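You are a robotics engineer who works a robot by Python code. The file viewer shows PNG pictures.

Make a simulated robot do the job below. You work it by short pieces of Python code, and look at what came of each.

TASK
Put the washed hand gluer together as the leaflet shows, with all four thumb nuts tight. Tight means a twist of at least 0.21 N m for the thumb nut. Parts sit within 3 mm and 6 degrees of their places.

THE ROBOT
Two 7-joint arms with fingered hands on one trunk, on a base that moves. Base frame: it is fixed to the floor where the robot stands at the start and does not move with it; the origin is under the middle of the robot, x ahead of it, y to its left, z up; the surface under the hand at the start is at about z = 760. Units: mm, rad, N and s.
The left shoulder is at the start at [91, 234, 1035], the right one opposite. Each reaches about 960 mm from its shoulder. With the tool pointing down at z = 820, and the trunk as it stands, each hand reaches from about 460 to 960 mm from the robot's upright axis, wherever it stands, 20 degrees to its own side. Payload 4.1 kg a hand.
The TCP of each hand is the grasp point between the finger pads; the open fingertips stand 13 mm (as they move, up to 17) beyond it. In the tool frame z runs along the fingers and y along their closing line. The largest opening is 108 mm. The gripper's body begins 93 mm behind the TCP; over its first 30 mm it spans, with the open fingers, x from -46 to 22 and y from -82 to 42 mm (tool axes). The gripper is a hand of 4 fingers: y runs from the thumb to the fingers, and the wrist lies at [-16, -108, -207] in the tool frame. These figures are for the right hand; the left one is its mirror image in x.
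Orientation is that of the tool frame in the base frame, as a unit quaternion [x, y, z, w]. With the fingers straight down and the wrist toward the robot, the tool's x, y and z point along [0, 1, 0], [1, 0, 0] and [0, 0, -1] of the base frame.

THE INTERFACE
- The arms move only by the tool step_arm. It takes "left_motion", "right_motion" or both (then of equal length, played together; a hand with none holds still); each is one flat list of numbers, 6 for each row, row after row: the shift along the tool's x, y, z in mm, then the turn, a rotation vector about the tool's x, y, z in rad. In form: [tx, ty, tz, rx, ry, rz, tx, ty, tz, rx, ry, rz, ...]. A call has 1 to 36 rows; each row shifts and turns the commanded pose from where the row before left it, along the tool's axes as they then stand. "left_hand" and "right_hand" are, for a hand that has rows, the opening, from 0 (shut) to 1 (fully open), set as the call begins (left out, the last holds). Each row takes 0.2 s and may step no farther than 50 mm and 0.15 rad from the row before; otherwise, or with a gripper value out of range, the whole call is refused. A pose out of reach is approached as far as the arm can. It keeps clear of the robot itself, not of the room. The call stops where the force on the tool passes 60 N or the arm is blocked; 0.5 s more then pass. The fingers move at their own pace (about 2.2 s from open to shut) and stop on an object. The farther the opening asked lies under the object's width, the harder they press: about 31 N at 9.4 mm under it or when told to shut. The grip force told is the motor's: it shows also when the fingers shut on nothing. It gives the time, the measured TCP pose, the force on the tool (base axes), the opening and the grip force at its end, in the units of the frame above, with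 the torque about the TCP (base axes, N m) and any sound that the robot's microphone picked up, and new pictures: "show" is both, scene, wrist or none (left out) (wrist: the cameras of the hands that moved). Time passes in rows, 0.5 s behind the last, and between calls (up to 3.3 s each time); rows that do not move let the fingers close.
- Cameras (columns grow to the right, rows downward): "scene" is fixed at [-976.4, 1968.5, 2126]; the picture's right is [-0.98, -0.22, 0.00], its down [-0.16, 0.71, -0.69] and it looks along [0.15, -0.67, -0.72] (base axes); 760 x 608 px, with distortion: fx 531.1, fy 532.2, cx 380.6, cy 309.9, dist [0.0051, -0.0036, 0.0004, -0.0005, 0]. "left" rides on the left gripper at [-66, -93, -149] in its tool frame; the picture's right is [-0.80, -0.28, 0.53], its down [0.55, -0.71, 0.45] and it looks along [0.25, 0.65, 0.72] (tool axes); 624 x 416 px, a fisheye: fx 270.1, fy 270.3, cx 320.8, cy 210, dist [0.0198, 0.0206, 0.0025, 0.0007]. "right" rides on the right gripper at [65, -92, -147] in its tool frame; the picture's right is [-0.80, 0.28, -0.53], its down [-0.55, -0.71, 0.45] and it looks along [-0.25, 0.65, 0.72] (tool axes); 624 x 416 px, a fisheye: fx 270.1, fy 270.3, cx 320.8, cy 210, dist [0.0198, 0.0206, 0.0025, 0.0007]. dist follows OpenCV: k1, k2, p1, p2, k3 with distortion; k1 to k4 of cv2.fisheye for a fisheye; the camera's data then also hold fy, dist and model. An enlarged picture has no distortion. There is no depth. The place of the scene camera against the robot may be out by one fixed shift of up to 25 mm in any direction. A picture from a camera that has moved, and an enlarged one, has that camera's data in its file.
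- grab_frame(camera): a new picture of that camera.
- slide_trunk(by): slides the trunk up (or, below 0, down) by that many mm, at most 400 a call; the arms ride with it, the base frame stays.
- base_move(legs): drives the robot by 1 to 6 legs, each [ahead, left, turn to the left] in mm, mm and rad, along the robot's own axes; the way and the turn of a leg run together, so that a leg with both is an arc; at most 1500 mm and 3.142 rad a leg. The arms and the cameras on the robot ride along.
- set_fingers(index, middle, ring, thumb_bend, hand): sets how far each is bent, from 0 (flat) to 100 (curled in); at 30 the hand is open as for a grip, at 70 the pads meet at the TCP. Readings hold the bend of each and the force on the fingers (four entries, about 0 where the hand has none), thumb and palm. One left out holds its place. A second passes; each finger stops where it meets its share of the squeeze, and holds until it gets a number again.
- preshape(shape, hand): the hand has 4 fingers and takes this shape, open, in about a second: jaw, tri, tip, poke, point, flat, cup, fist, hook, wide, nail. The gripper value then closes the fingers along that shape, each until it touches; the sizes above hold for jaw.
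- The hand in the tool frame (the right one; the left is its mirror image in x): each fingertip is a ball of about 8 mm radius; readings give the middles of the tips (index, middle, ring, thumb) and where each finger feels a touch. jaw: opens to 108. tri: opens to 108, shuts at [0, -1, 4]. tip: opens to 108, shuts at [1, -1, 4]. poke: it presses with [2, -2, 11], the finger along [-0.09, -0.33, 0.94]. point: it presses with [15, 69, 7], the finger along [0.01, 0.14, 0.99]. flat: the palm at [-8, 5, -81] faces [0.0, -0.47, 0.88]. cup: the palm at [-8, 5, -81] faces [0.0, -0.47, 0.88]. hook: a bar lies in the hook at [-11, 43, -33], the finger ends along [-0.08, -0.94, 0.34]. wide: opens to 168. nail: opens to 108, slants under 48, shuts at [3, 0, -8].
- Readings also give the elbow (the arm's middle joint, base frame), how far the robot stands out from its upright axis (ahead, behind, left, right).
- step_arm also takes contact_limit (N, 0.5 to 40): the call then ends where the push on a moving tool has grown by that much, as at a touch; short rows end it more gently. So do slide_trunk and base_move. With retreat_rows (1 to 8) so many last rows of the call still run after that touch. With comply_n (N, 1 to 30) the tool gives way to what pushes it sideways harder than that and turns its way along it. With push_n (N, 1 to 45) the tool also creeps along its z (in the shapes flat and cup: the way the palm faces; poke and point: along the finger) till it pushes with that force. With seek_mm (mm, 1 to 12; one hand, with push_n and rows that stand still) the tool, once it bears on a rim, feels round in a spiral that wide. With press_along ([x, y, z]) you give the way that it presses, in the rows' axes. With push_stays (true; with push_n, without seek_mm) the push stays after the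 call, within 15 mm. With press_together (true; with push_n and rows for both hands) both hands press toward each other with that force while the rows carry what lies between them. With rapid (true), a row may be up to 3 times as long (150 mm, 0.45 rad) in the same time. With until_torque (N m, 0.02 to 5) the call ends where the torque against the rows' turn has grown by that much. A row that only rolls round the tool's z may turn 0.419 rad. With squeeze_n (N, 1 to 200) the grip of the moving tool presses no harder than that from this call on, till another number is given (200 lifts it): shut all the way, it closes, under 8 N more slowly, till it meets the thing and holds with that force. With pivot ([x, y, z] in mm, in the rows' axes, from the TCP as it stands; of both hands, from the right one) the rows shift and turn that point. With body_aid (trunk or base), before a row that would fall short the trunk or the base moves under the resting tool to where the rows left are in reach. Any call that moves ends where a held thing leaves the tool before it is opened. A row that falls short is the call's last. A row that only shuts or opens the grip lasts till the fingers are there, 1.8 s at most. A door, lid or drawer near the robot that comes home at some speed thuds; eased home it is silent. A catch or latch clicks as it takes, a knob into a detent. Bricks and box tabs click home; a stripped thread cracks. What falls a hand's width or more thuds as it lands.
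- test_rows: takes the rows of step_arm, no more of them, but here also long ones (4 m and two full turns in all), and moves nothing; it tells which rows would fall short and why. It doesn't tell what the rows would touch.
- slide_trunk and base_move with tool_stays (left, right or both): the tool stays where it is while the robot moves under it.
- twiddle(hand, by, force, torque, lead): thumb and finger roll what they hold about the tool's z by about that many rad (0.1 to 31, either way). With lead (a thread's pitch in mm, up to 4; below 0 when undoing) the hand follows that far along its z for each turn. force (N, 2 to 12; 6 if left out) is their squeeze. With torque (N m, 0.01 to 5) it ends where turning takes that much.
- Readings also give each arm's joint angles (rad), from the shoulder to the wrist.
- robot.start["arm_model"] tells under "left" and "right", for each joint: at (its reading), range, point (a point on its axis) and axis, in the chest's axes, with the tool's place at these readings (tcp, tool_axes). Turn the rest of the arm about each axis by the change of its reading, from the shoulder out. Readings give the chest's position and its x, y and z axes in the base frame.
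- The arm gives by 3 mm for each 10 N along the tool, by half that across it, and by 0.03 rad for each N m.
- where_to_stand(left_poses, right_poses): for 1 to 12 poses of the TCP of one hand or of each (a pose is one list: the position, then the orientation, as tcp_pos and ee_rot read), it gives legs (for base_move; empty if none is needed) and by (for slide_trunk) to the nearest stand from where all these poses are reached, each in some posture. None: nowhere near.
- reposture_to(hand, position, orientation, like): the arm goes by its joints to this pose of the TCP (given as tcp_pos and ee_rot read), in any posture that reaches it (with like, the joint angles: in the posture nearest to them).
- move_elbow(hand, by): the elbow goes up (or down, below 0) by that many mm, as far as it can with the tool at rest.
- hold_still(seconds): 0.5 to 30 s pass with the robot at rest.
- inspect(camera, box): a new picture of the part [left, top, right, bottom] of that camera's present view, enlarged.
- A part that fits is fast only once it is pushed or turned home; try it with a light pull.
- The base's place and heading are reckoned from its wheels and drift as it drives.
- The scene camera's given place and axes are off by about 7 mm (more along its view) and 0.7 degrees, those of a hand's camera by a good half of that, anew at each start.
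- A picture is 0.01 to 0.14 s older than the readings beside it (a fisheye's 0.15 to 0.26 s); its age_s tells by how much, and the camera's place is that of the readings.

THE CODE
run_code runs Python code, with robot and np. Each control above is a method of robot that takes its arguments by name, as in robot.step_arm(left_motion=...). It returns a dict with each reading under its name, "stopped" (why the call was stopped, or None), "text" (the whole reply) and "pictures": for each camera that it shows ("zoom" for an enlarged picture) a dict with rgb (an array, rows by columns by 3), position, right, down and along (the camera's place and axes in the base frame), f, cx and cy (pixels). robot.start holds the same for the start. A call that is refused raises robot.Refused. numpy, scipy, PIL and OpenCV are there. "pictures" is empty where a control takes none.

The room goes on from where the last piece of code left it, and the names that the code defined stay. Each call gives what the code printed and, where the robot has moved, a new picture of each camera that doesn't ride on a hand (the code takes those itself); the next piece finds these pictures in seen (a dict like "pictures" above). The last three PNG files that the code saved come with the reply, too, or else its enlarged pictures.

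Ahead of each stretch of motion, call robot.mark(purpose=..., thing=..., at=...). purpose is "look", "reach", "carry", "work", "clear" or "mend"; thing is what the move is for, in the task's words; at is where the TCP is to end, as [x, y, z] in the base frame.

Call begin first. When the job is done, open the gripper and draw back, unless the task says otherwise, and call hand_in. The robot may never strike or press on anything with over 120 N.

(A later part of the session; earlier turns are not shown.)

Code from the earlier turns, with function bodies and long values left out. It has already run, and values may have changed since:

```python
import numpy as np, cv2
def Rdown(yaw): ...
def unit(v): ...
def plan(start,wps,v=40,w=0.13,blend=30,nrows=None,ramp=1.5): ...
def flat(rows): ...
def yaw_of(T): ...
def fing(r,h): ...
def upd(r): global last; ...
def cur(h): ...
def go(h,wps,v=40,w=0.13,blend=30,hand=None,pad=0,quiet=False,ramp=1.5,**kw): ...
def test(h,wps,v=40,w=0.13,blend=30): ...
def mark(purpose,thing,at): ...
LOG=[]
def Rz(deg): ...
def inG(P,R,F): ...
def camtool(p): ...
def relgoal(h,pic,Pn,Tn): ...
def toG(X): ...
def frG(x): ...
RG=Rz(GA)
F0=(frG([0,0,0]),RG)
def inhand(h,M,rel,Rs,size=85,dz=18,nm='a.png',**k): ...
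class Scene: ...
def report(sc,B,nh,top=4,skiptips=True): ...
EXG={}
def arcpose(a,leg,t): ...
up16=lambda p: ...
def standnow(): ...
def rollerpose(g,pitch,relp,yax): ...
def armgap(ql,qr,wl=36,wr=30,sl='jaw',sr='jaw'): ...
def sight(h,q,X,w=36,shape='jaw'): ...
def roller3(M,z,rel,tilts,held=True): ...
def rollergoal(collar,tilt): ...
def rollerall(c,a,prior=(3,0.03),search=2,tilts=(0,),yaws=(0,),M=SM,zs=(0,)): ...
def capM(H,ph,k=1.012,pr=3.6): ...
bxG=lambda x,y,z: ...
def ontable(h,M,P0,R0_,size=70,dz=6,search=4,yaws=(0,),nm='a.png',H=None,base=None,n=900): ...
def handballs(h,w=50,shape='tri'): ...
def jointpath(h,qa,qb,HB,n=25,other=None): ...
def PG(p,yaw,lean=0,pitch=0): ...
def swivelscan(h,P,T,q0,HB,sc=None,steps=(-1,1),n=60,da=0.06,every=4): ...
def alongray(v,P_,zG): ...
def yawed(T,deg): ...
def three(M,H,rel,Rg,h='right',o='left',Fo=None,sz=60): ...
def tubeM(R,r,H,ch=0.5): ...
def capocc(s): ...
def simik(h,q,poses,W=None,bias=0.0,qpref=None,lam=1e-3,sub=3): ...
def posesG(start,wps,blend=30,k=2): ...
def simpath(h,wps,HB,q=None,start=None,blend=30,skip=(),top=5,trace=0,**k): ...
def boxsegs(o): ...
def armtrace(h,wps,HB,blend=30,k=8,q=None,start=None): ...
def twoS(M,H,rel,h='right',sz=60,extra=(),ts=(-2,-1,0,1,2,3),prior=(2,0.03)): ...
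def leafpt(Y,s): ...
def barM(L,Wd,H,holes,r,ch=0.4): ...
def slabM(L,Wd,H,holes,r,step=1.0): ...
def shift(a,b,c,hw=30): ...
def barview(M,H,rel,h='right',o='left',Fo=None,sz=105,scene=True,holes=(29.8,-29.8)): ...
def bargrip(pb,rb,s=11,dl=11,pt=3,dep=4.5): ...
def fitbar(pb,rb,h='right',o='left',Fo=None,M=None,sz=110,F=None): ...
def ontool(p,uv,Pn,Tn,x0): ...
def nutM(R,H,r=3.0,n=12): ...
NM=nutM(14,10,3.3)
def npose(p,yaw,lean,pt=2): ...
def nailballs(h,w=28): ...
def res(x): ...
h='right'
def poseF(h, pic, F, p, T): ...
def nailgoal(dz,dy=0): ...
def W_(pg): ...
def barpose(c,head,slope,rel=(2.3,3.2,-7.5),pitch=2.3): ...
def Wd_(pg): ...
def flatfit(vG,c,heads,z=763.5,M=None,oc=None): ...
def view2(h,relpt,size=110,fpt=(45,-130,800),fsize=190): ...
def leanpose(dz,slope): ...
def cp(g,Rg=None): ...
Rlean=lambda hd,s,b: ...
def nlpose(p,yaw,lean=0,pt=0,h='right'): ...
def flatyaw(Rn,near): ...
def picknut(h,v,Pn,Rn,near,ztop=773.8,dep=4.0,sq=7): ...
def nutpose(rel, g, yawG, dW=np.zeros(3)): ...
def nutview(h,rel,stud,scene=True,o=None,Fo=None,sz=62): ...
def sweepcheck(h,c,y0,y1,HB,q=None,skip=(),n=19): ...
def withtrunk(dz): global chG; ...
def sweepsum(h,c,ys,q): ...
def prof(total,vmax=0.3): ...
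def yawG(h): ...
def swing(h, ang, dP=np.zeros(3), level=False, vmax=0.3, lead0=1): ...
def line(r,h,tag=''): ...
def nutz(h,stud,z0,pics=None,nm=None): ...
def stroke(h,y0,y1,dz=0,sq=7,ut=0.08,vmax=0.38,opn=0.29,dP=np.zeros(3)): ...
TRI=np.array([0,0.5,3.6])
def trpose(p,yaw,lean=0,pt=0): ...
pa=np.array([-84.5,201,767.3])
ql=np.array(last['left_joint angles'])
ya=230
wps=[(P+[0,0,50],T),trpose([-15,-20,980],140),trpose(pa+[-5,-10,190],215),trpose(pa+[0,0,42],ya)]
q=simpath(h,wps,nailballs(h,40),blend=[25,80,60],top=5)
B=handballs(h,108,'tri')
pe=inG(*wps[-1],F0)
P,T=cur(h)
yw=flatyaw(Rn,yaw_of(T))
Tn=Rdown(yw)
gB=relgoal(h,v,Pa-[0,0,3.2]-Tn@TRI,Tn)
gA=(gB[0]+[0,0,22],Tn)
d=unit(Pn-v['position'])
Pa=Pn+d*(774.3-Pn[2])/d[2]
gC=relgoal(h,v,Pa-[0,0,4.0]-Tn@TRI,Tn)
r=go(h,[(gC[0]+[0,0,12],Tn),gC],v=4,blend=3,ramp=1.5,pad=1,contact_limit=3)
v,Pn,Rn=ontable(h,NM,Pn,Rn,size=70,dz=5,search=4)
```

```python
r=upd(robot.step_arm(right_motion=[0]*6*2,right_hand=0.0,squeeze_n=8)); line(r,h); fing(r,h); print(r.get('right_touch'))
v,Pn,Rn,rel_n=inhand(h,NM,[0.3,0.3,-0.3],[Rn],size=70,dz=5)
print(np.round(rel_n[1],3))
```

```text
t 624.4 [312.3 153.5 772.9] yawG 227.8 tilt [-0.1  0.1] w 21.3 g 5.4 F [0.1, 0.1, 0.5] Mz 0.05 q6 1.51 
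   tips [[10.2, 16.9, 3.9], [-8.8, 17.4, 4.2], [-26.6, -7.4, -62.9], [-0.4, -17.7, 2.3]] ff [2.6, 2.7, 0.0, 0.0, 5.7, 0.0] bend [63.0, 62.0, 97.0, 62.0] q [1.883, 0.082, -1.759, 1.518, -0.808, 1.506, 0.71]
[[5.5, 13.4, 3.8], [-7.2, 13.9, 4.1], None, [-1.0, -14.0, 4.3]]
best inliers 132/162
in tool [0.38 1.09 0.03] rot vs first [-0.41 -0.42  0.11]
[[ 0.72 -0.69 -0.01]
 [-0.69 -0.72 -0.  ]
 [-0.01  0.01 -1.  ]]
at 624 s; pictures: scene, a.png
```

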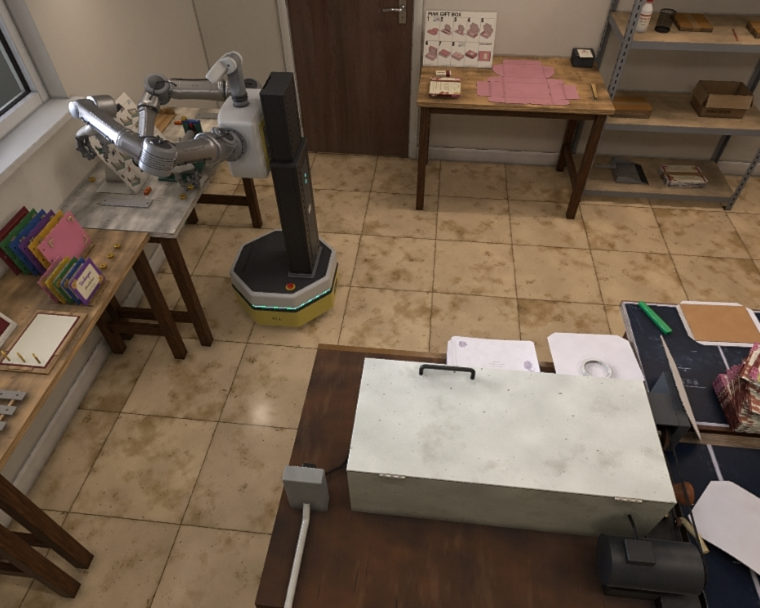

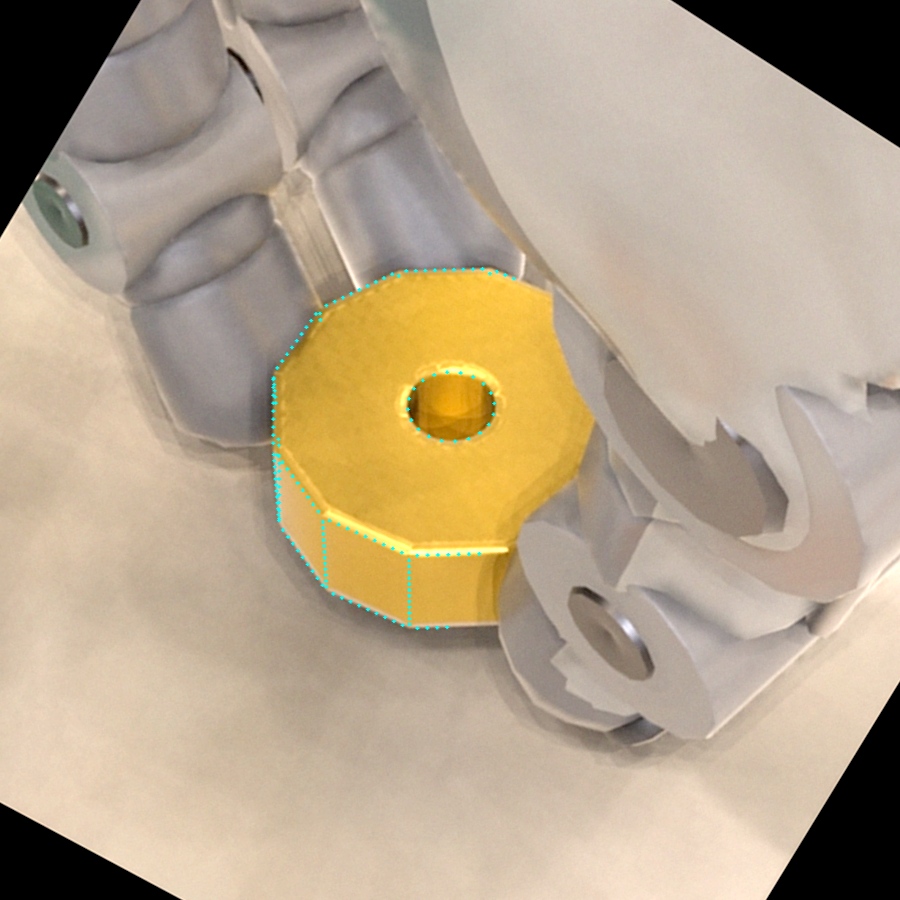

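```python
EXG.pop('nuta',None); rel_n=(np.array([0.5,0.7,-0.5]),rel_n[1]); dW=np.array([-2.3,-0.8,0.0]); P,T=cur(h)
st=(-29.8,-134.8)
wps=[(P+[0,0,70],T),nutpose(rel_n,[-80,160,975],232,dW),nutpose(rel_n,[-35,-110,965],243,dW),nutpose(rel_n,[*st,950],244.5,dW),nutpose(rel_n,[*st,934.5],244.5,dW)]
bl=[30,70,25,8]
q=simpath(h,wps,handballs(h,22,'tri'),blend=bl,top=5)
mark('carry','second thumb nut',nutpose(rel_n,[*st,923],244.5,dW)[0])
r=go(h,wps,v=32,w=0.08,blend=bl,ramp=3,pad=1); fing(r,h); print(r.get('right_touch'))
vb,Pn,Rn,Fr=nutview(h,rel_n,st)
```

```text
clear [(-2.2, 'table', 0, [-86, 201, 768]), (12.3, 'stud-1-1', 32, [-32, -134, 934]), (13.2, 'base', 1, [-86, 201, 768]), (17.9, 'barR', 10, [-32, -134, 934]), (26.1, 'nutb', 35, [-86, 201, 768])] margin 0.02 err 0.0 [ 1.85  1.08 -1.56  2.13 -1.06  1.97  0.25]
t 628.9 right P [ 401.6 -174.4  938.1] yaw -109.50 z-axis [-0.008, 0.01, -1.0] w 19.1 grip 8.4 F [0.0, -1.1, -0.8] M [0.0, -0.04, -0.01] | stopped: None
   > right joints allow a turn about the tool's z of: [3.316, -1.396]
   rows 20 err [-0.25 -0.19 -0.44] [ 4.8 -2.1 -2.4]
   tips [[10.2, 15.9, 4.2], [-9.3, 19.2, 4.9], [-27.3, -5.3, -70.8], [-0.2, -17.9, 3.3]] ff [1.3, 5.3, 0.0, 0.1, 6.5, 0.0] bend [65.0, 62.0, 100.0, 63.0] q [2.103, 1.077, -1.855, 2.145, -1.012, 1.801, 0.143]
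[[6.2, 8.5, 4.1], [-9.6, 13.4, 3.3], None, [-2.0, -12.3, 3.1]]
frame shift [-1.87 -0.72  1.09] sd [0.26 0.26 0.51] turn deg [0.25 0.03 0.14] sd [0.11 0.1  0.13] inl 173/454
best inliers 28/144
best inliers 59/322
hand top [ -30.16 -131.18  932.44] foot-stud [-0.53  3.71  4.15] tilt [ 0.8 -0.4] in tool [ 0.26 -1.64  0.89] yaw 8.1
all top [ -30.94 -131.69  931.07] foot-stud [-1.61  3.11  2.78] tilt [ 2.1 -0. ] in tool [-0.2  -0.84  2.27] yaw 8.1
at 629 s; pictures: scene, a.png
```

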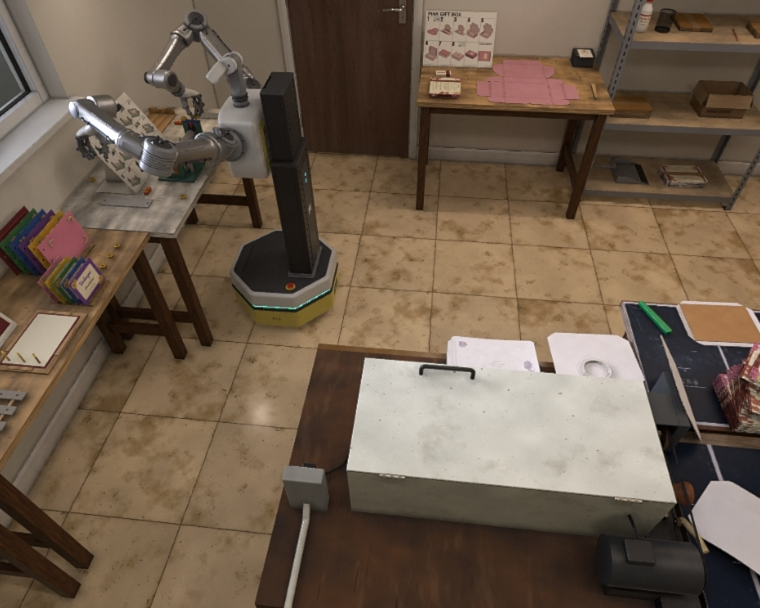

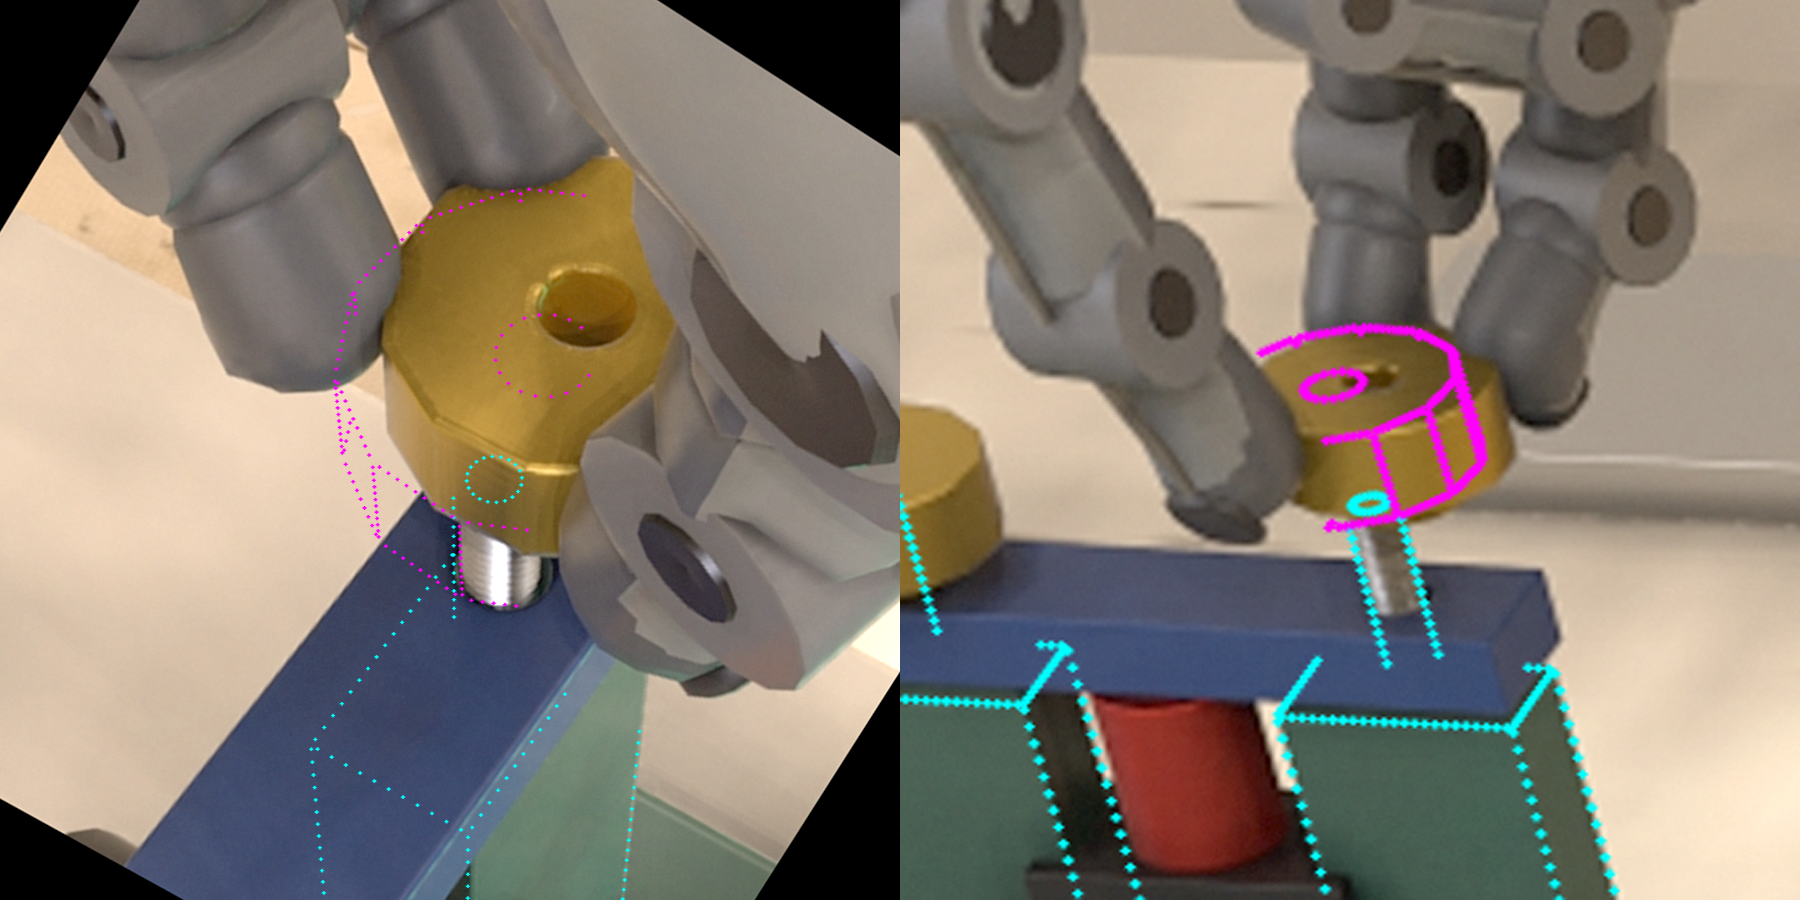

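```python
rel_n=(np.array([-4.6,0.6,-0.3]),rel_n[1])
vb,Pn,Rn,Fr=nutview(h,rel_n,st)
```

```text
frame shift [-1.91 -0.32  0.33] sd [0.26 0.25 0.58] turn deg [0.07 0.03 0.01] sd [0.11 0.1  0.13] inl 176/458
best inliers 75/131
best inliers 176/326
hand top [ -34.98 -131.29  933.24] foot-stud [-5.21  3.46  4.94] tilt [0.1 0.2] in tool [-4.19  0.18  0.91] yaw 18.0
all top [ -35.56 -131.7   932.17] foot-stud [-5.72  3.62  3.88] tilt [-0.2 -2.3] in tool [-4.53  0.81  1.98] yaw 16.8
at 629 s; pictures: a.png
```

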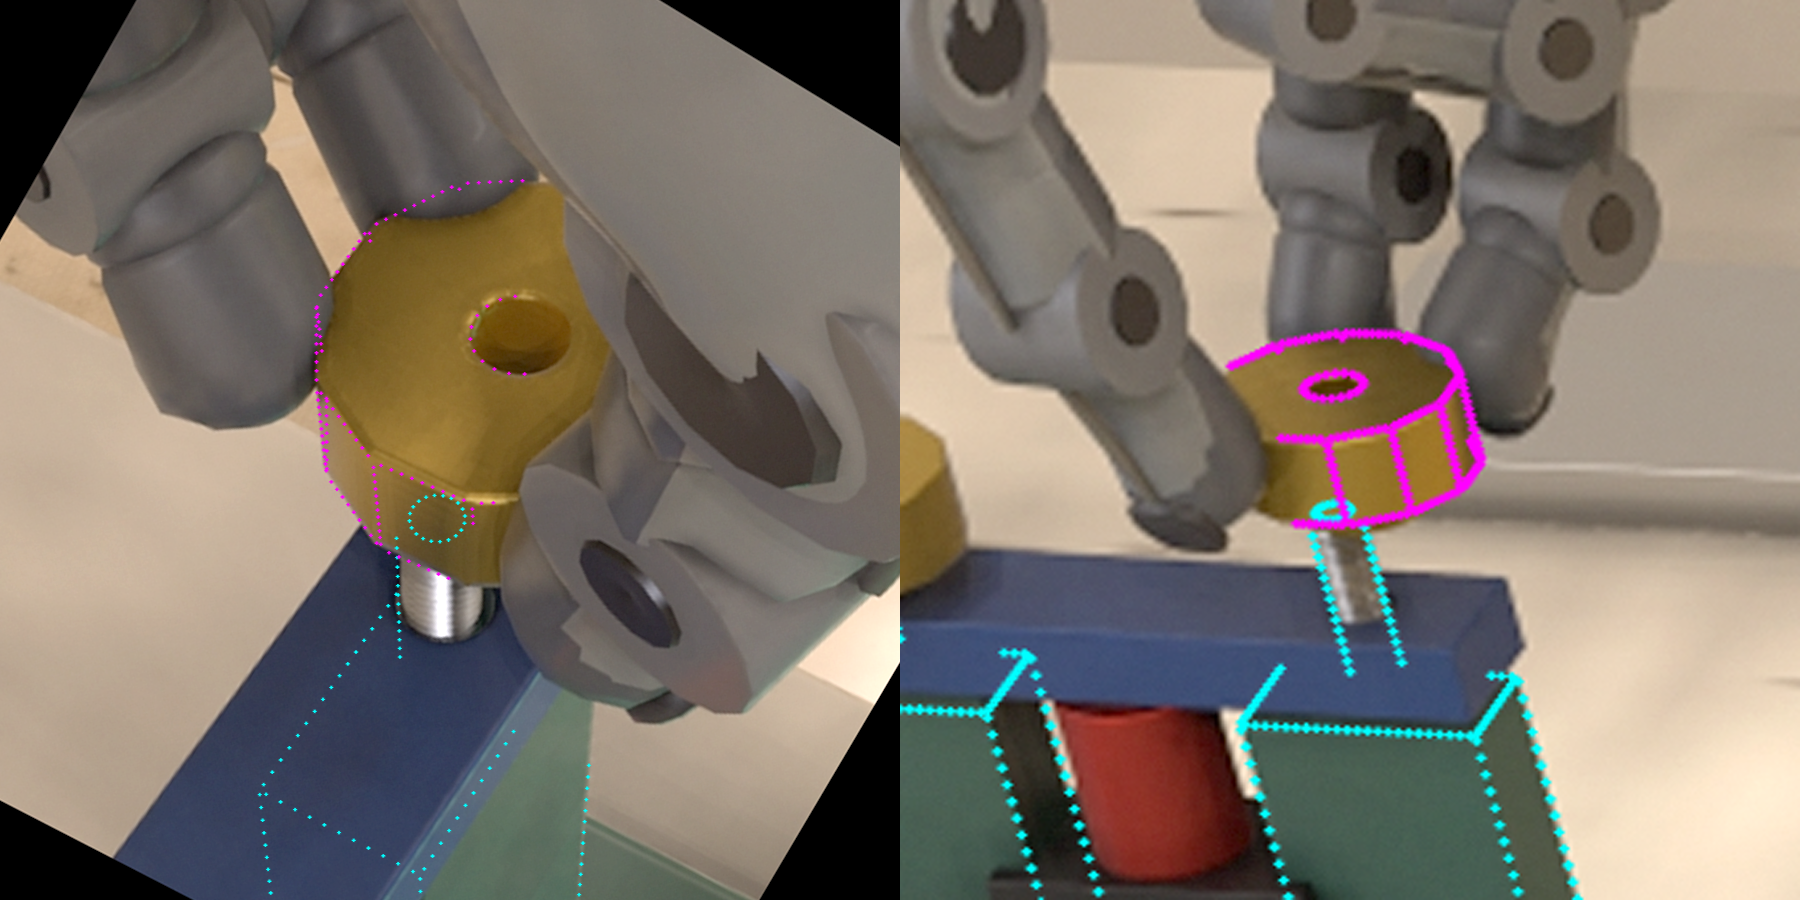

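```python
Pc,Tc=camtool(vb); rel_n=(Tc.T@(Pn-Pc)*0.5+np.array([-4.19,0.18,0.91])*0.5,Tc.T@Rn)
P,T=cur(h); r=go(h,[(P+RG@[5.5,-3.55,-0.3],T)],v=3,ramp=1,pad=1); fing(r,h)
vb,Pn,Rn,Fr=nutview(h,rel_n,st)
```

```text
t 630.4 right P [ 408.3 -178.3  938.2] yaw -109.50 z-axis [-0.008, 0.01, -1.0] w 19.2 grip 8.3 F [-0.8, 0.2, 0.2] M [0.02, -0.02, -0.01] | stopped: None
   > right joints allow a turn about the tool's z of: [3.316, -1.396]
   rows 5 err [ 0.83 -0.89  0.4 ] [0. 0. 0.]
   tips [[10.2, 15.9, 4.2], [-9.2, 18.1, 4.2], [-27.3, -5.3, -70.8], [-1.5, -17.6, 2.9]] ff [0.8, 6.1, 0.0, 0.1, 6.5, 0.0] bend [65.0, 62.0, 100.0, 63.0] q [2.098, 1.084, -1.857, 2.129, -1.023, 1.81, 0.124]
frame shift [-1.28 -0.17 -0.11] sd [0.29 0.27 0.6 ] turn deg [-0.06 -0.03 -0.01] sd [0.11 0.11 0.13] inl 174/454
best inliers 77/117
best inliers 154/300
hand top [ -29.41 -134.16  933.51] foot-stud [0.47 0.94 5.21] tilt [-0.3 -1.3] in tool [-4.44  0.39  2.03] yaw 17.0
all top [ -29.86 -134.37  932.38] foot-stud [0.09 1.05 4.09] tilt [-0.6 -2.8] in tool [-4.74  0.78  3.16] yaw 16.5
at 630 s; pictures: scene, a.png
```

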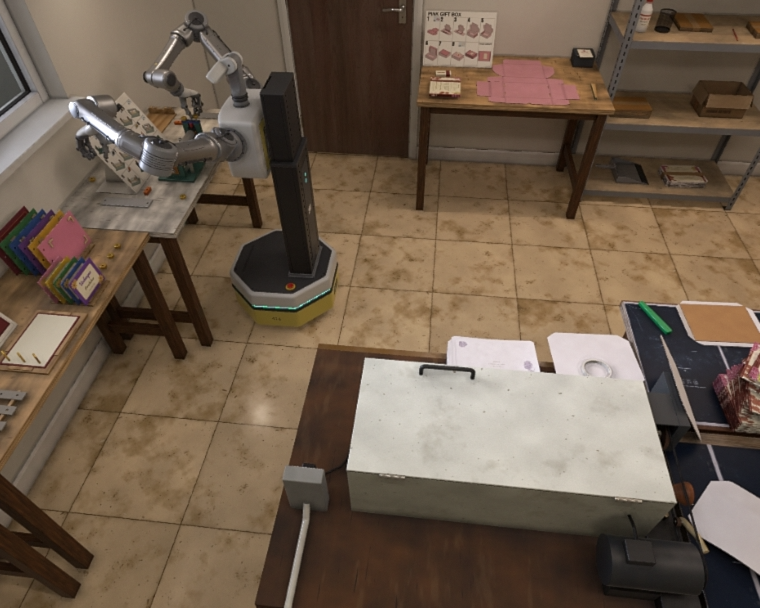

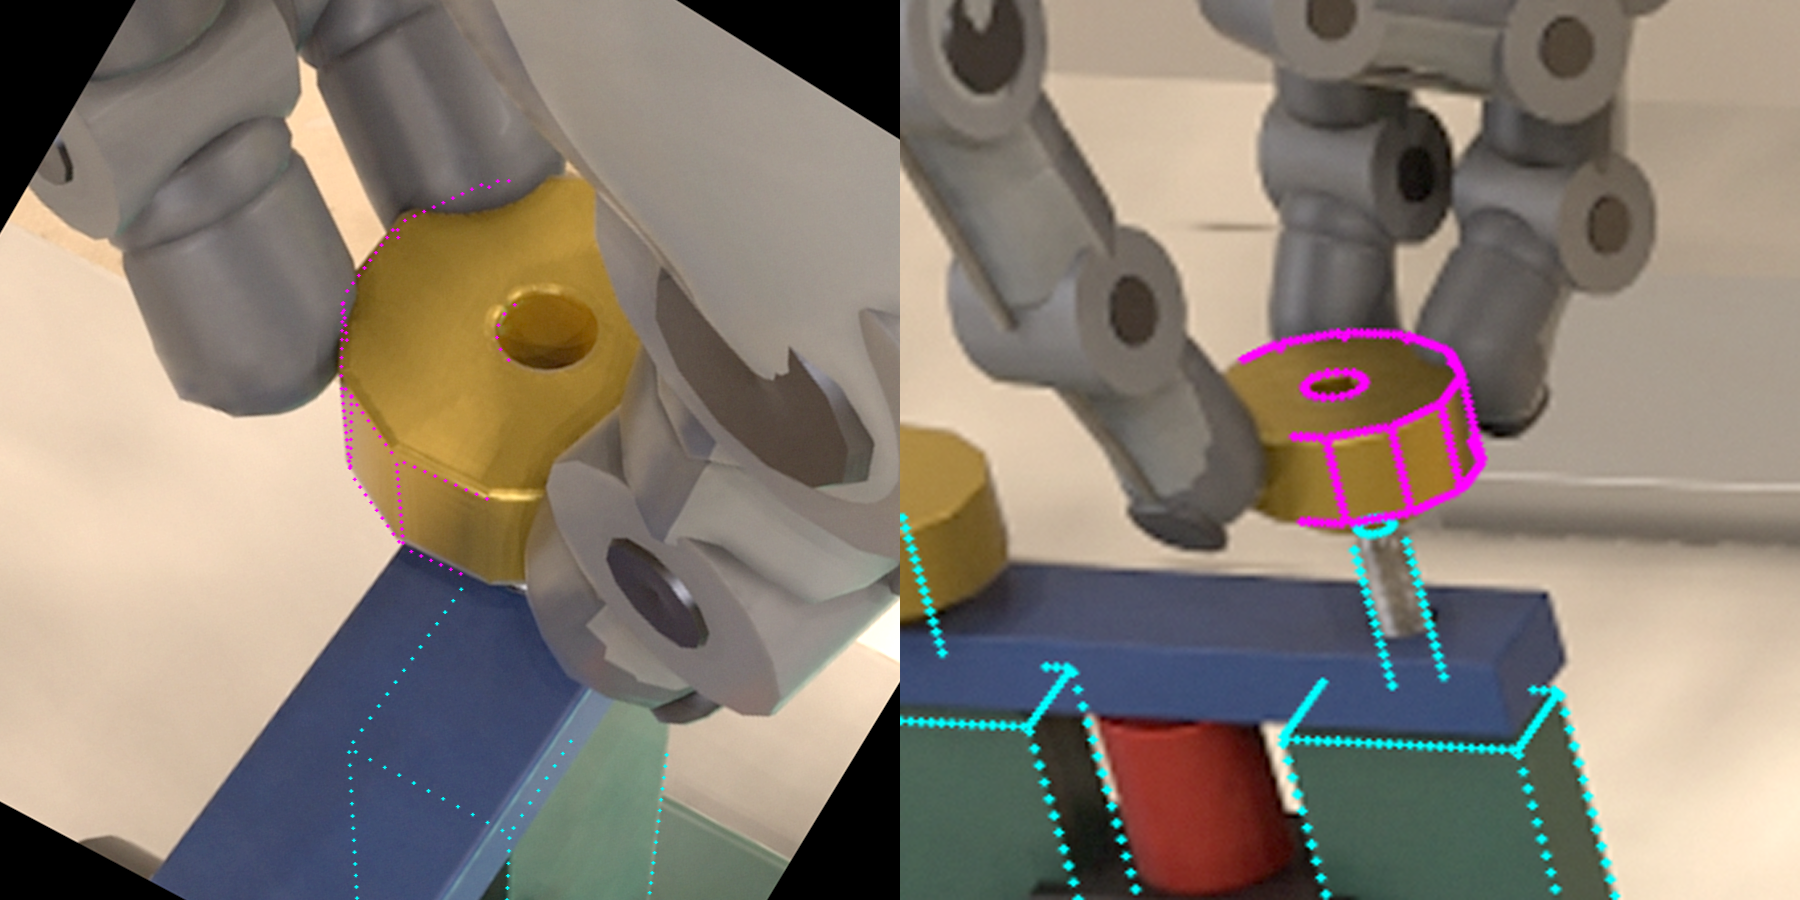

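```python
Pc,Tc=camtool(vb); rel_n=(Tc.T@(Pn-Pc),Tc.T@Rn)
P,T=cur(h); r=go(h,[(P+RG@[-0.2,-0.9,-1.5],T),(P+RG@[-0.2,-0.9,-13],T)],v=1.8,blend=0.5,ramp=1.2,pad=1,contact_limit=3); fing(r,h); print(r.get('right_touch'))
vb,Pn,Rn,Fr=nutview(h,rel_n,st)
```

```text
t 632.8 right P [ 407.  -177.4  928.9] yaw -109.50 z-axis [-0.008, 0.01, -1.0] w 18.4 grip 7.6 F [1.5, 0.3, 1.5] M [0.0, -0.04, 0.06] | stopped: stopped in row 9 (right hand): the force on the tool changed by as much as was asked; the commanded pose now lies on the row's line, as far along as the tool got
   > right joints allow a turn about the tool's z of: [3.316, -1.222]
   > stopped in row 9 (right hand): the force on the tool changed by as much as was asked; the commanded pose now lies on the row's line, as far along as the tool got
   rows 10 err [-1.19  1.82  3.7 ] [0. 0. 0.]
   tips [[9.8, 14.2, 4.0], [-9.7, 18.3, 3.9], [-27.3, -5.3, -70.8], [-0.8, -18.5, 3.3]] ff [0.5, 5.7, 0.0, 0.0, 6.7, 0.1] bend [65.0, 63.0, 100.0, 63.0] q [2.079, 1.079, -1.859, 2.14, -1.04, 1.794, 0.138]
[[6.3, 9.2, 3.6], [-9.0, 12.8, 4.0], None, [-2.5, -11.9, 3.1]]
frame shift [-2.23 -0.37  0.13] sd [0.28 0.24 0.51] turn deg [-0.16  0.11 -0.16] sd [0.1  0.11 0.13] inl 178/430
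best inliers 95/130
best inliers 156/326
hand top [ -30.57 -135.23  921.61] foot-stud [-0.62 -0.26 -6.68] tilt [-0.7 -0.7] in tool [-5.06  0.59  3.16] yaw 17.3
all top [ -30.16 -134.9   922.06] foot-stud [-0.37  0.09 -6.24] tilt [ 0.  -0.9] in tool [-4.84  0.12  2.71] yaw 17.0
at 633 s; pictures: scene, a.png
```

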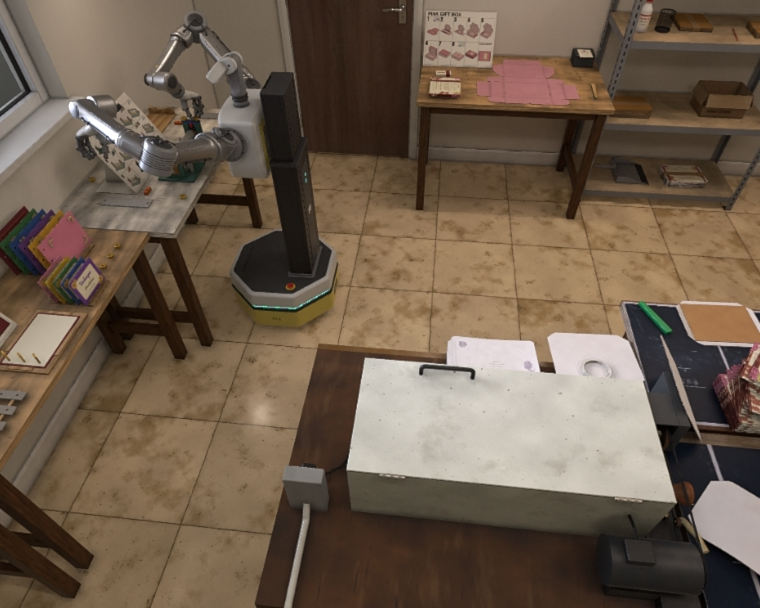

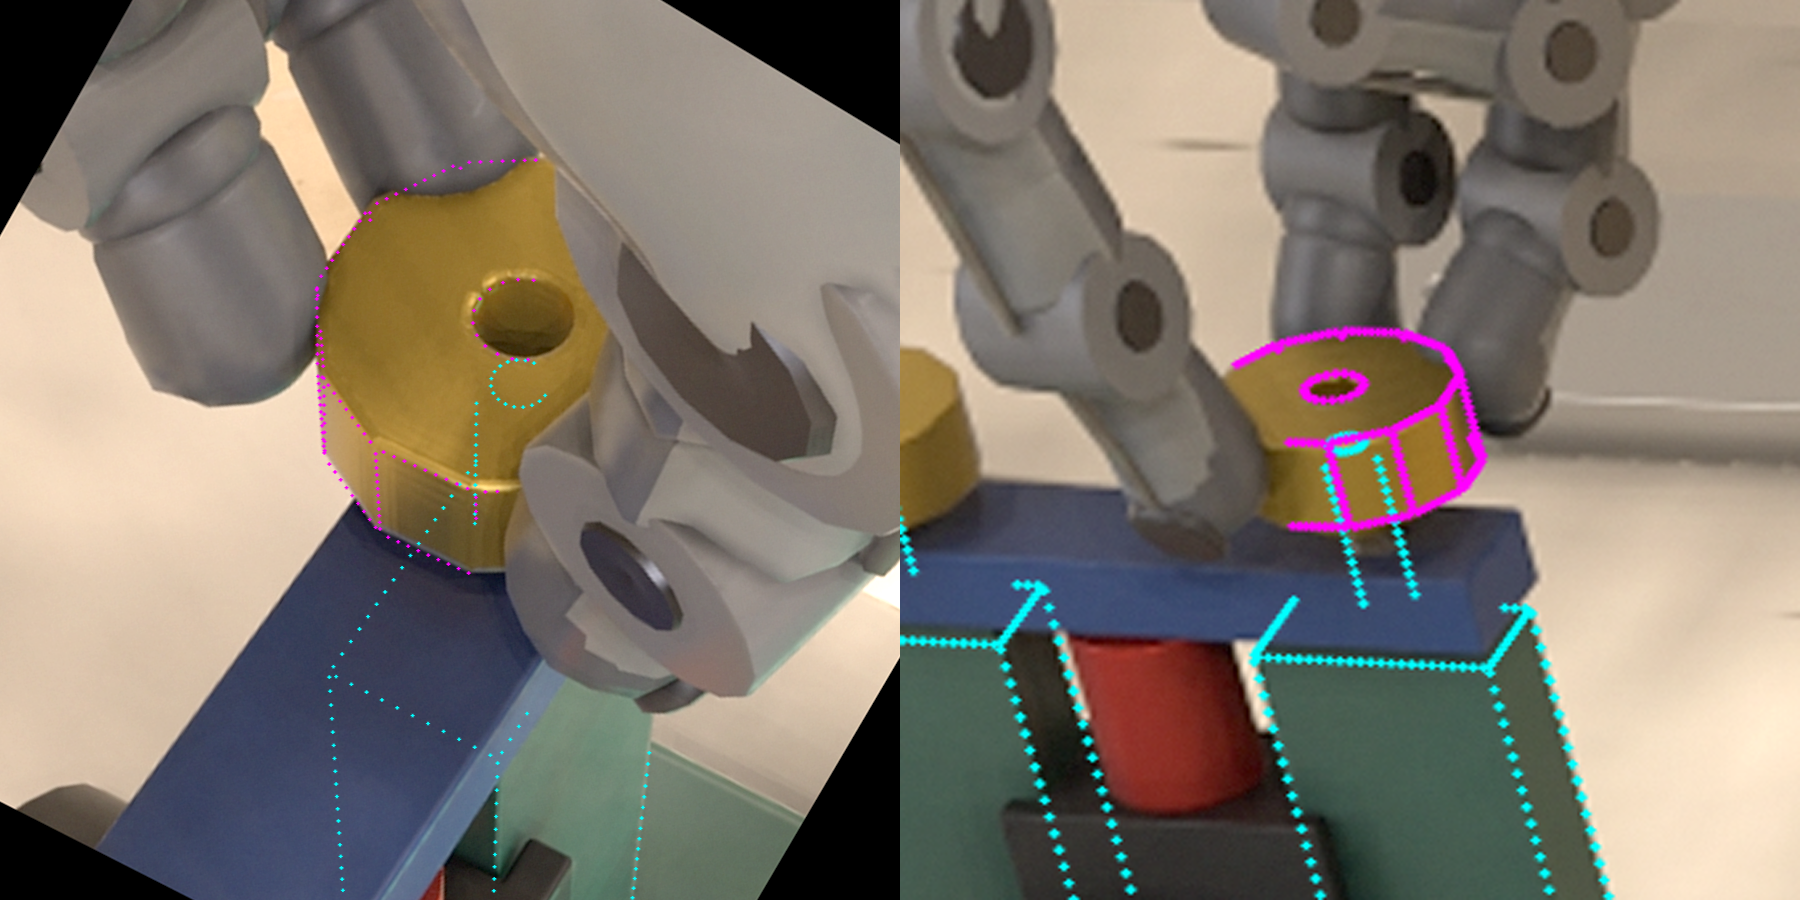

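```python
Pc,Tc=camtool(vb); P,T=cur(h); Tl=Rdown(yaw_of(T))
cn=P+T@np.array([-4.9,0.3,2.9])
g=(cn-Tl@[0.2,0.5,-0.3],Tl)
rows=np.vstack([np.zeros((1,6)),plan((P,T),[g],v=3,ramp=1)])
mark('work','second thumb nut',g[0]-[0,0,3.5])
r=upd(robot.step_arm(right_motion=flat(rows),right_hand=0.31)); line(r,h,'centre')
z=922.0
for i in range(3):
    r=stroke(h,244.5,64.5,dz=0.5,opn=0.31)
    z0=z; z=nutz(h,st,z-0.5,nm='b.png')
    if r['stopped']: break
fing(r,h); print(r.get('right_touch'))
v,Pn,Rn,rel_x=inhand(h,NM,[0.2,0.5,-0.3],[RG@Rz(a) for a in (0,8,16,24)],size=70,dz=5)
```

```text
centre t 635.2 [ 402.5 -177.6  924.8] yawG 244.5 tilt [-0.5 -0. ] w 34.8 g 0.1 F [0.9, -1.1, -0.3] Mz -0.04 q6 1.79 
turn  t 638.6 [ 403.1 -176.3  924.2] yawG 64.3 tilt [-0.1  0. ] w 21.0 g 7.0 F [-0.7, 3.2, -0.6] Mz -0.01 q6 0.73 
best inliers 60/157
   nut top [ -29.86 -134.83  921.21] phase 18.2
back  t 642.1 [ 400.6 -176.8  923.6] yawG 244.6 tilt [-0.2 -0.1] w 34.8 g 0.0 F [-0.8, -0.3, -0.3] Mz 0.02 q6 1.80 
turn  t 646.4 [ 402.2 -177.9  924.1] yawG 64.4 tilt [0.2 0.1] w 20.1 g 7.2 F [3.1, -1.0, 0.2] Mz 0.02 q6 0.74 
best inliers 58/156
   nut top [ -29.85 -134.83  920.7 ] phase 2.6
back  t 650.1 [ 400.3 -174.2  922. ] yawG 244.8 tilt [-0.2 -0.2] w 31.8 g 0.0 F [0.3, -1.1, -0.8] Mz 0.01 q6 1.82 
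turn  t 653.4 [ 402.7 -178.6  922.7] yawG 64.6 tilt [-0.2 -0.1] w 18.9 g 7.5 F [6.4, -1.1, 0.1] Mz -0.02 q6 0.74 
best inliers 77/160
   nut top [ -29.9  -134.85  920.25] phase 12.3
   tips [[8.8, 16.8, 3.1], [-9.8, 15.9, 3.7], [-27.9, -5.3, -71.4], [-1.3, -19.3, 2.9]] ff [4.0, 3.8, 0.0, 0.1, 6.9, 0.0] bend [62.0, 64.0, 100.0, 62.0] q [2.18, 1.798, -2.133, 2.363, -1.051, 0.74, 2.717]
[[8.3, 12.2, 4.2], [-6.7, 11.5, 3.8], None, [0.3, -12.4, 3.3]]
best inliers 128/162
in tool [ 0.43  1.04 -1.46] rot vs first [0.77 0.19 9.05]
at 653 s; pictures: scene, b.png, a.png
```

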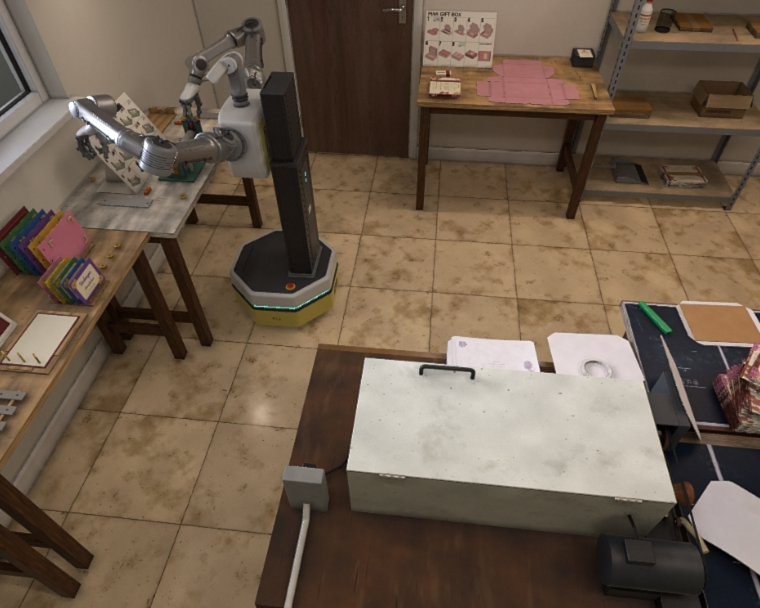

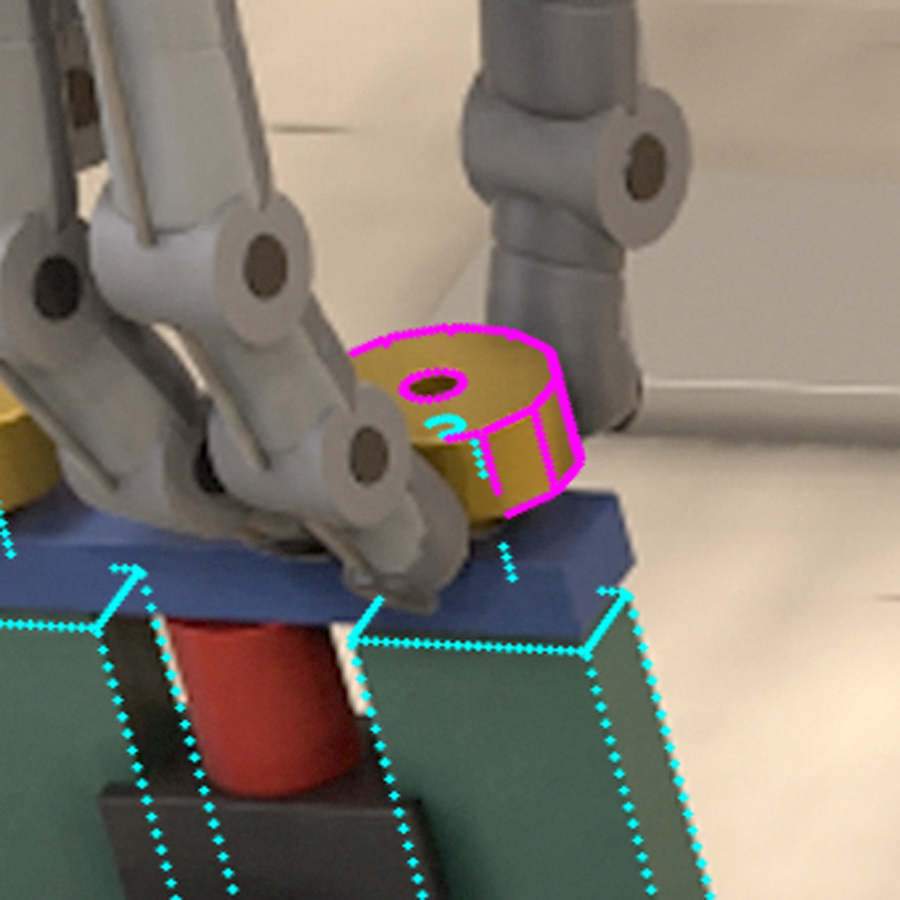

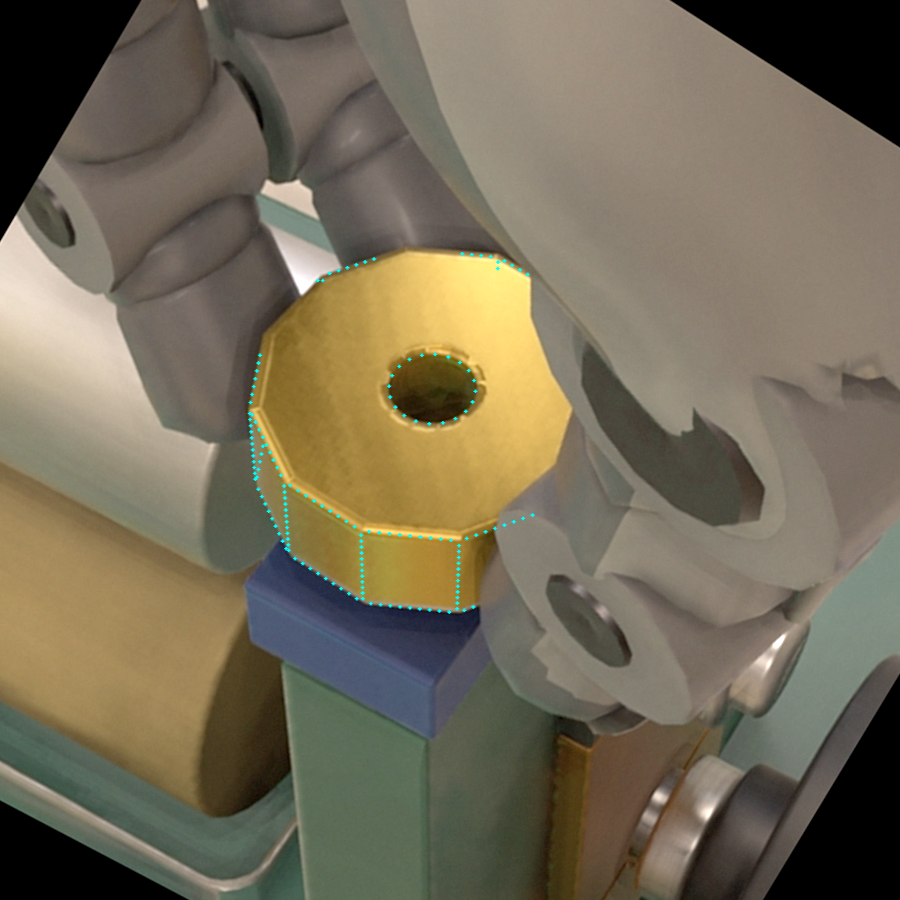

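```python
def relief(r,h,k=0.3,dead=2.0):
    F=np.array(r[h+'_wrist_force'],float); F[2]=0
    return F*k if np.linalg.norm(F)>dead else np.zeros(3)
for i in range(7):
    r=stroke(h,244.5,64.5,dz=0.25 if i<2 else 0,opn=0.31,dP=relief(r,h))
    z0=z; z=nutz(h,st,z-0.5,nm='b.png')
    if r['stopped'] or z0-z<0.2 or np.linalg.norm(r[h+'_wrist_force'])>10: break
fing(r,h); print(r.get('right_touch'))
v,Pn,Rn,rel_x=inhand(h,NM,[0.2,0.5,0.3],[RG@Rz(a) for a in (0,8,16,24)],size=70,dz=5)
```

```text
back  t 658.6 [ 403.6 -176.1  921. ] yawG 244.8 tilt [-0.3 -0.4] w 33.1 g 0.0 F [0.1, 0.5, 0.7] Mz 0.01 q6 1.81 
turn  t 660.6 [ 399.5 -173.5  922.3] yawG 201.7 tilt [-0.5 -0.1] w 18.7 g 7.5 F [-4.7, 7.7, 0.8] Mz -0.06 q6 1.67 stopped in row 6 (right hand): the torque grew by the amount asked; the commanded pose is now the measured one
best inliers 79/185
   nut top [ -29.75 -134.77  920.1 ] phase 18.0
   tips [[9.7, 16.9, 5.2], [-9.7, 13.2, 2.4], [-27.1, -6.1, -69.7], [-1.7, -19.2, 3.2]] ff [5.2, 2.7, 0.1, 0.0, 6.7, 0.0] bend [62.0, 67.0, 100.0, 62.0] q [2.009, 1.152, -1.936, 2.04, -0.777, 1.67, 0.639]
[[8.9, 12.7, 5.2], [-6.3, 9.5, 2.4], None, [0.1, -12.7, 2.7]]
best inliers 126/186
in tool [ 4.82  0.27 -1.65] rot vs first [-1.04  0.68 -3.05]
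at 661 s; pictures: scene, b.png, a.png
```

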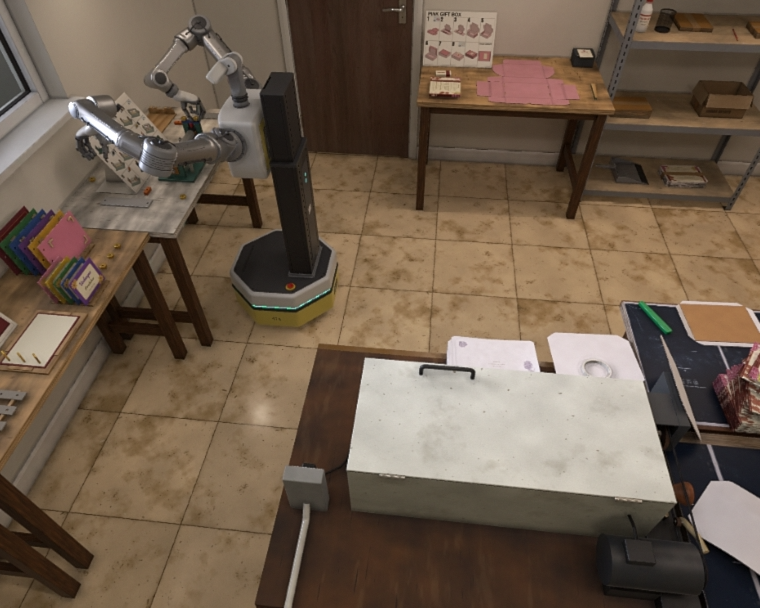

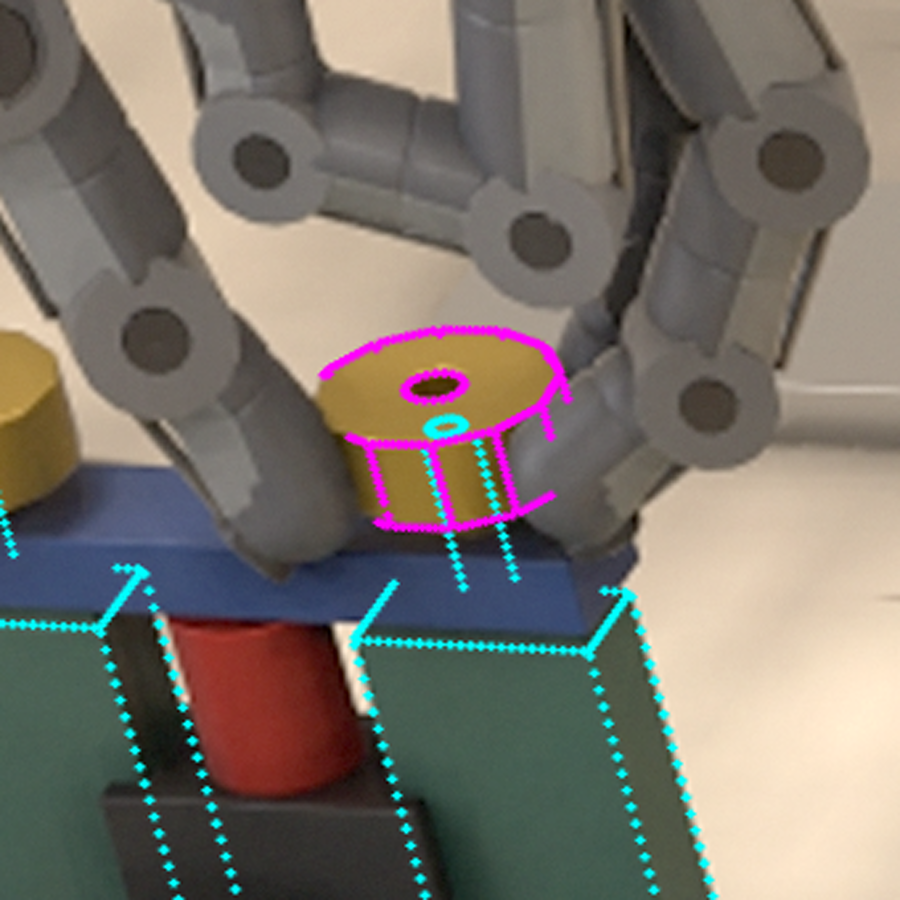

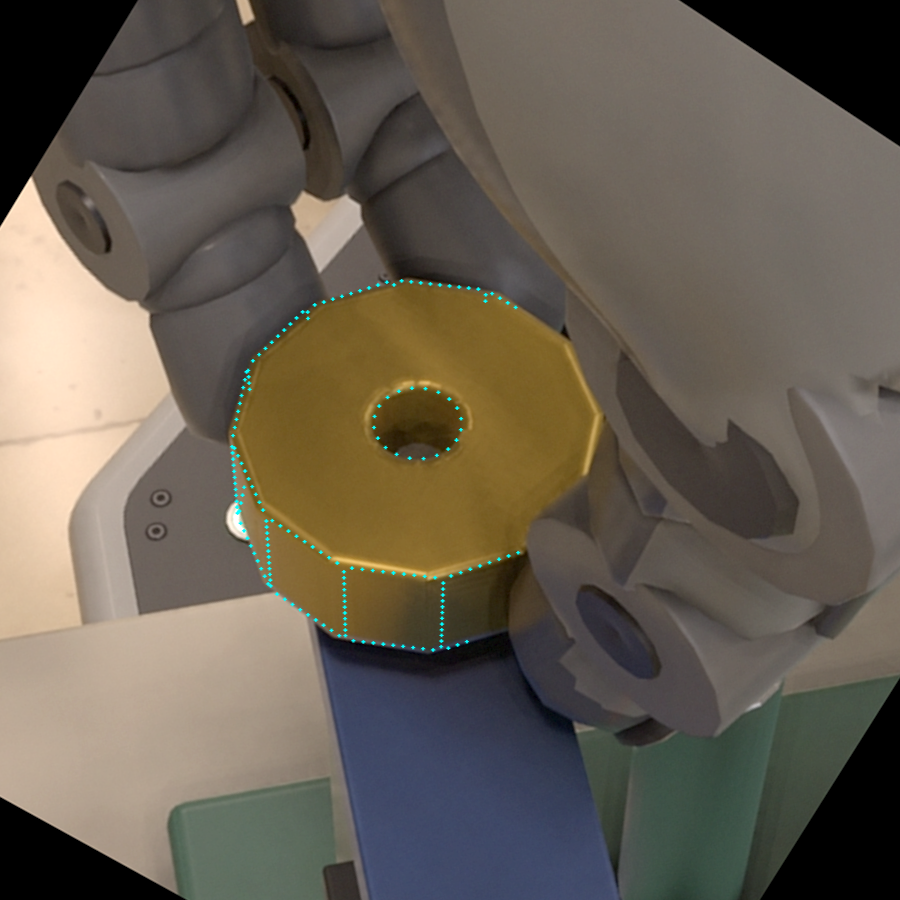

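```python
r=upd(robot.step_arm(right_motion=[0]*6*4,right_hand=0.34)); line(r,h,'open')
v,Pn,Rn,rel_x=inhand(h,NM,[3,0.3,-1.5],[Rn],size=70,dz=5)
```

```text
open t 663.8 [ 399.2 -173.8  920.3] yawG 201.3 tilt [-0.9 -0.5] w 37.3 g 0.0 F [0.9, 0.3, 0.1] Mz 0.02 q6 1.67 
best inliers 126/186
in tool [ 4.03 -0.29 -2.83] rot vs first [-0.01 -0.81 -1.33]
at 664 s; pictures: scene, a.png
```

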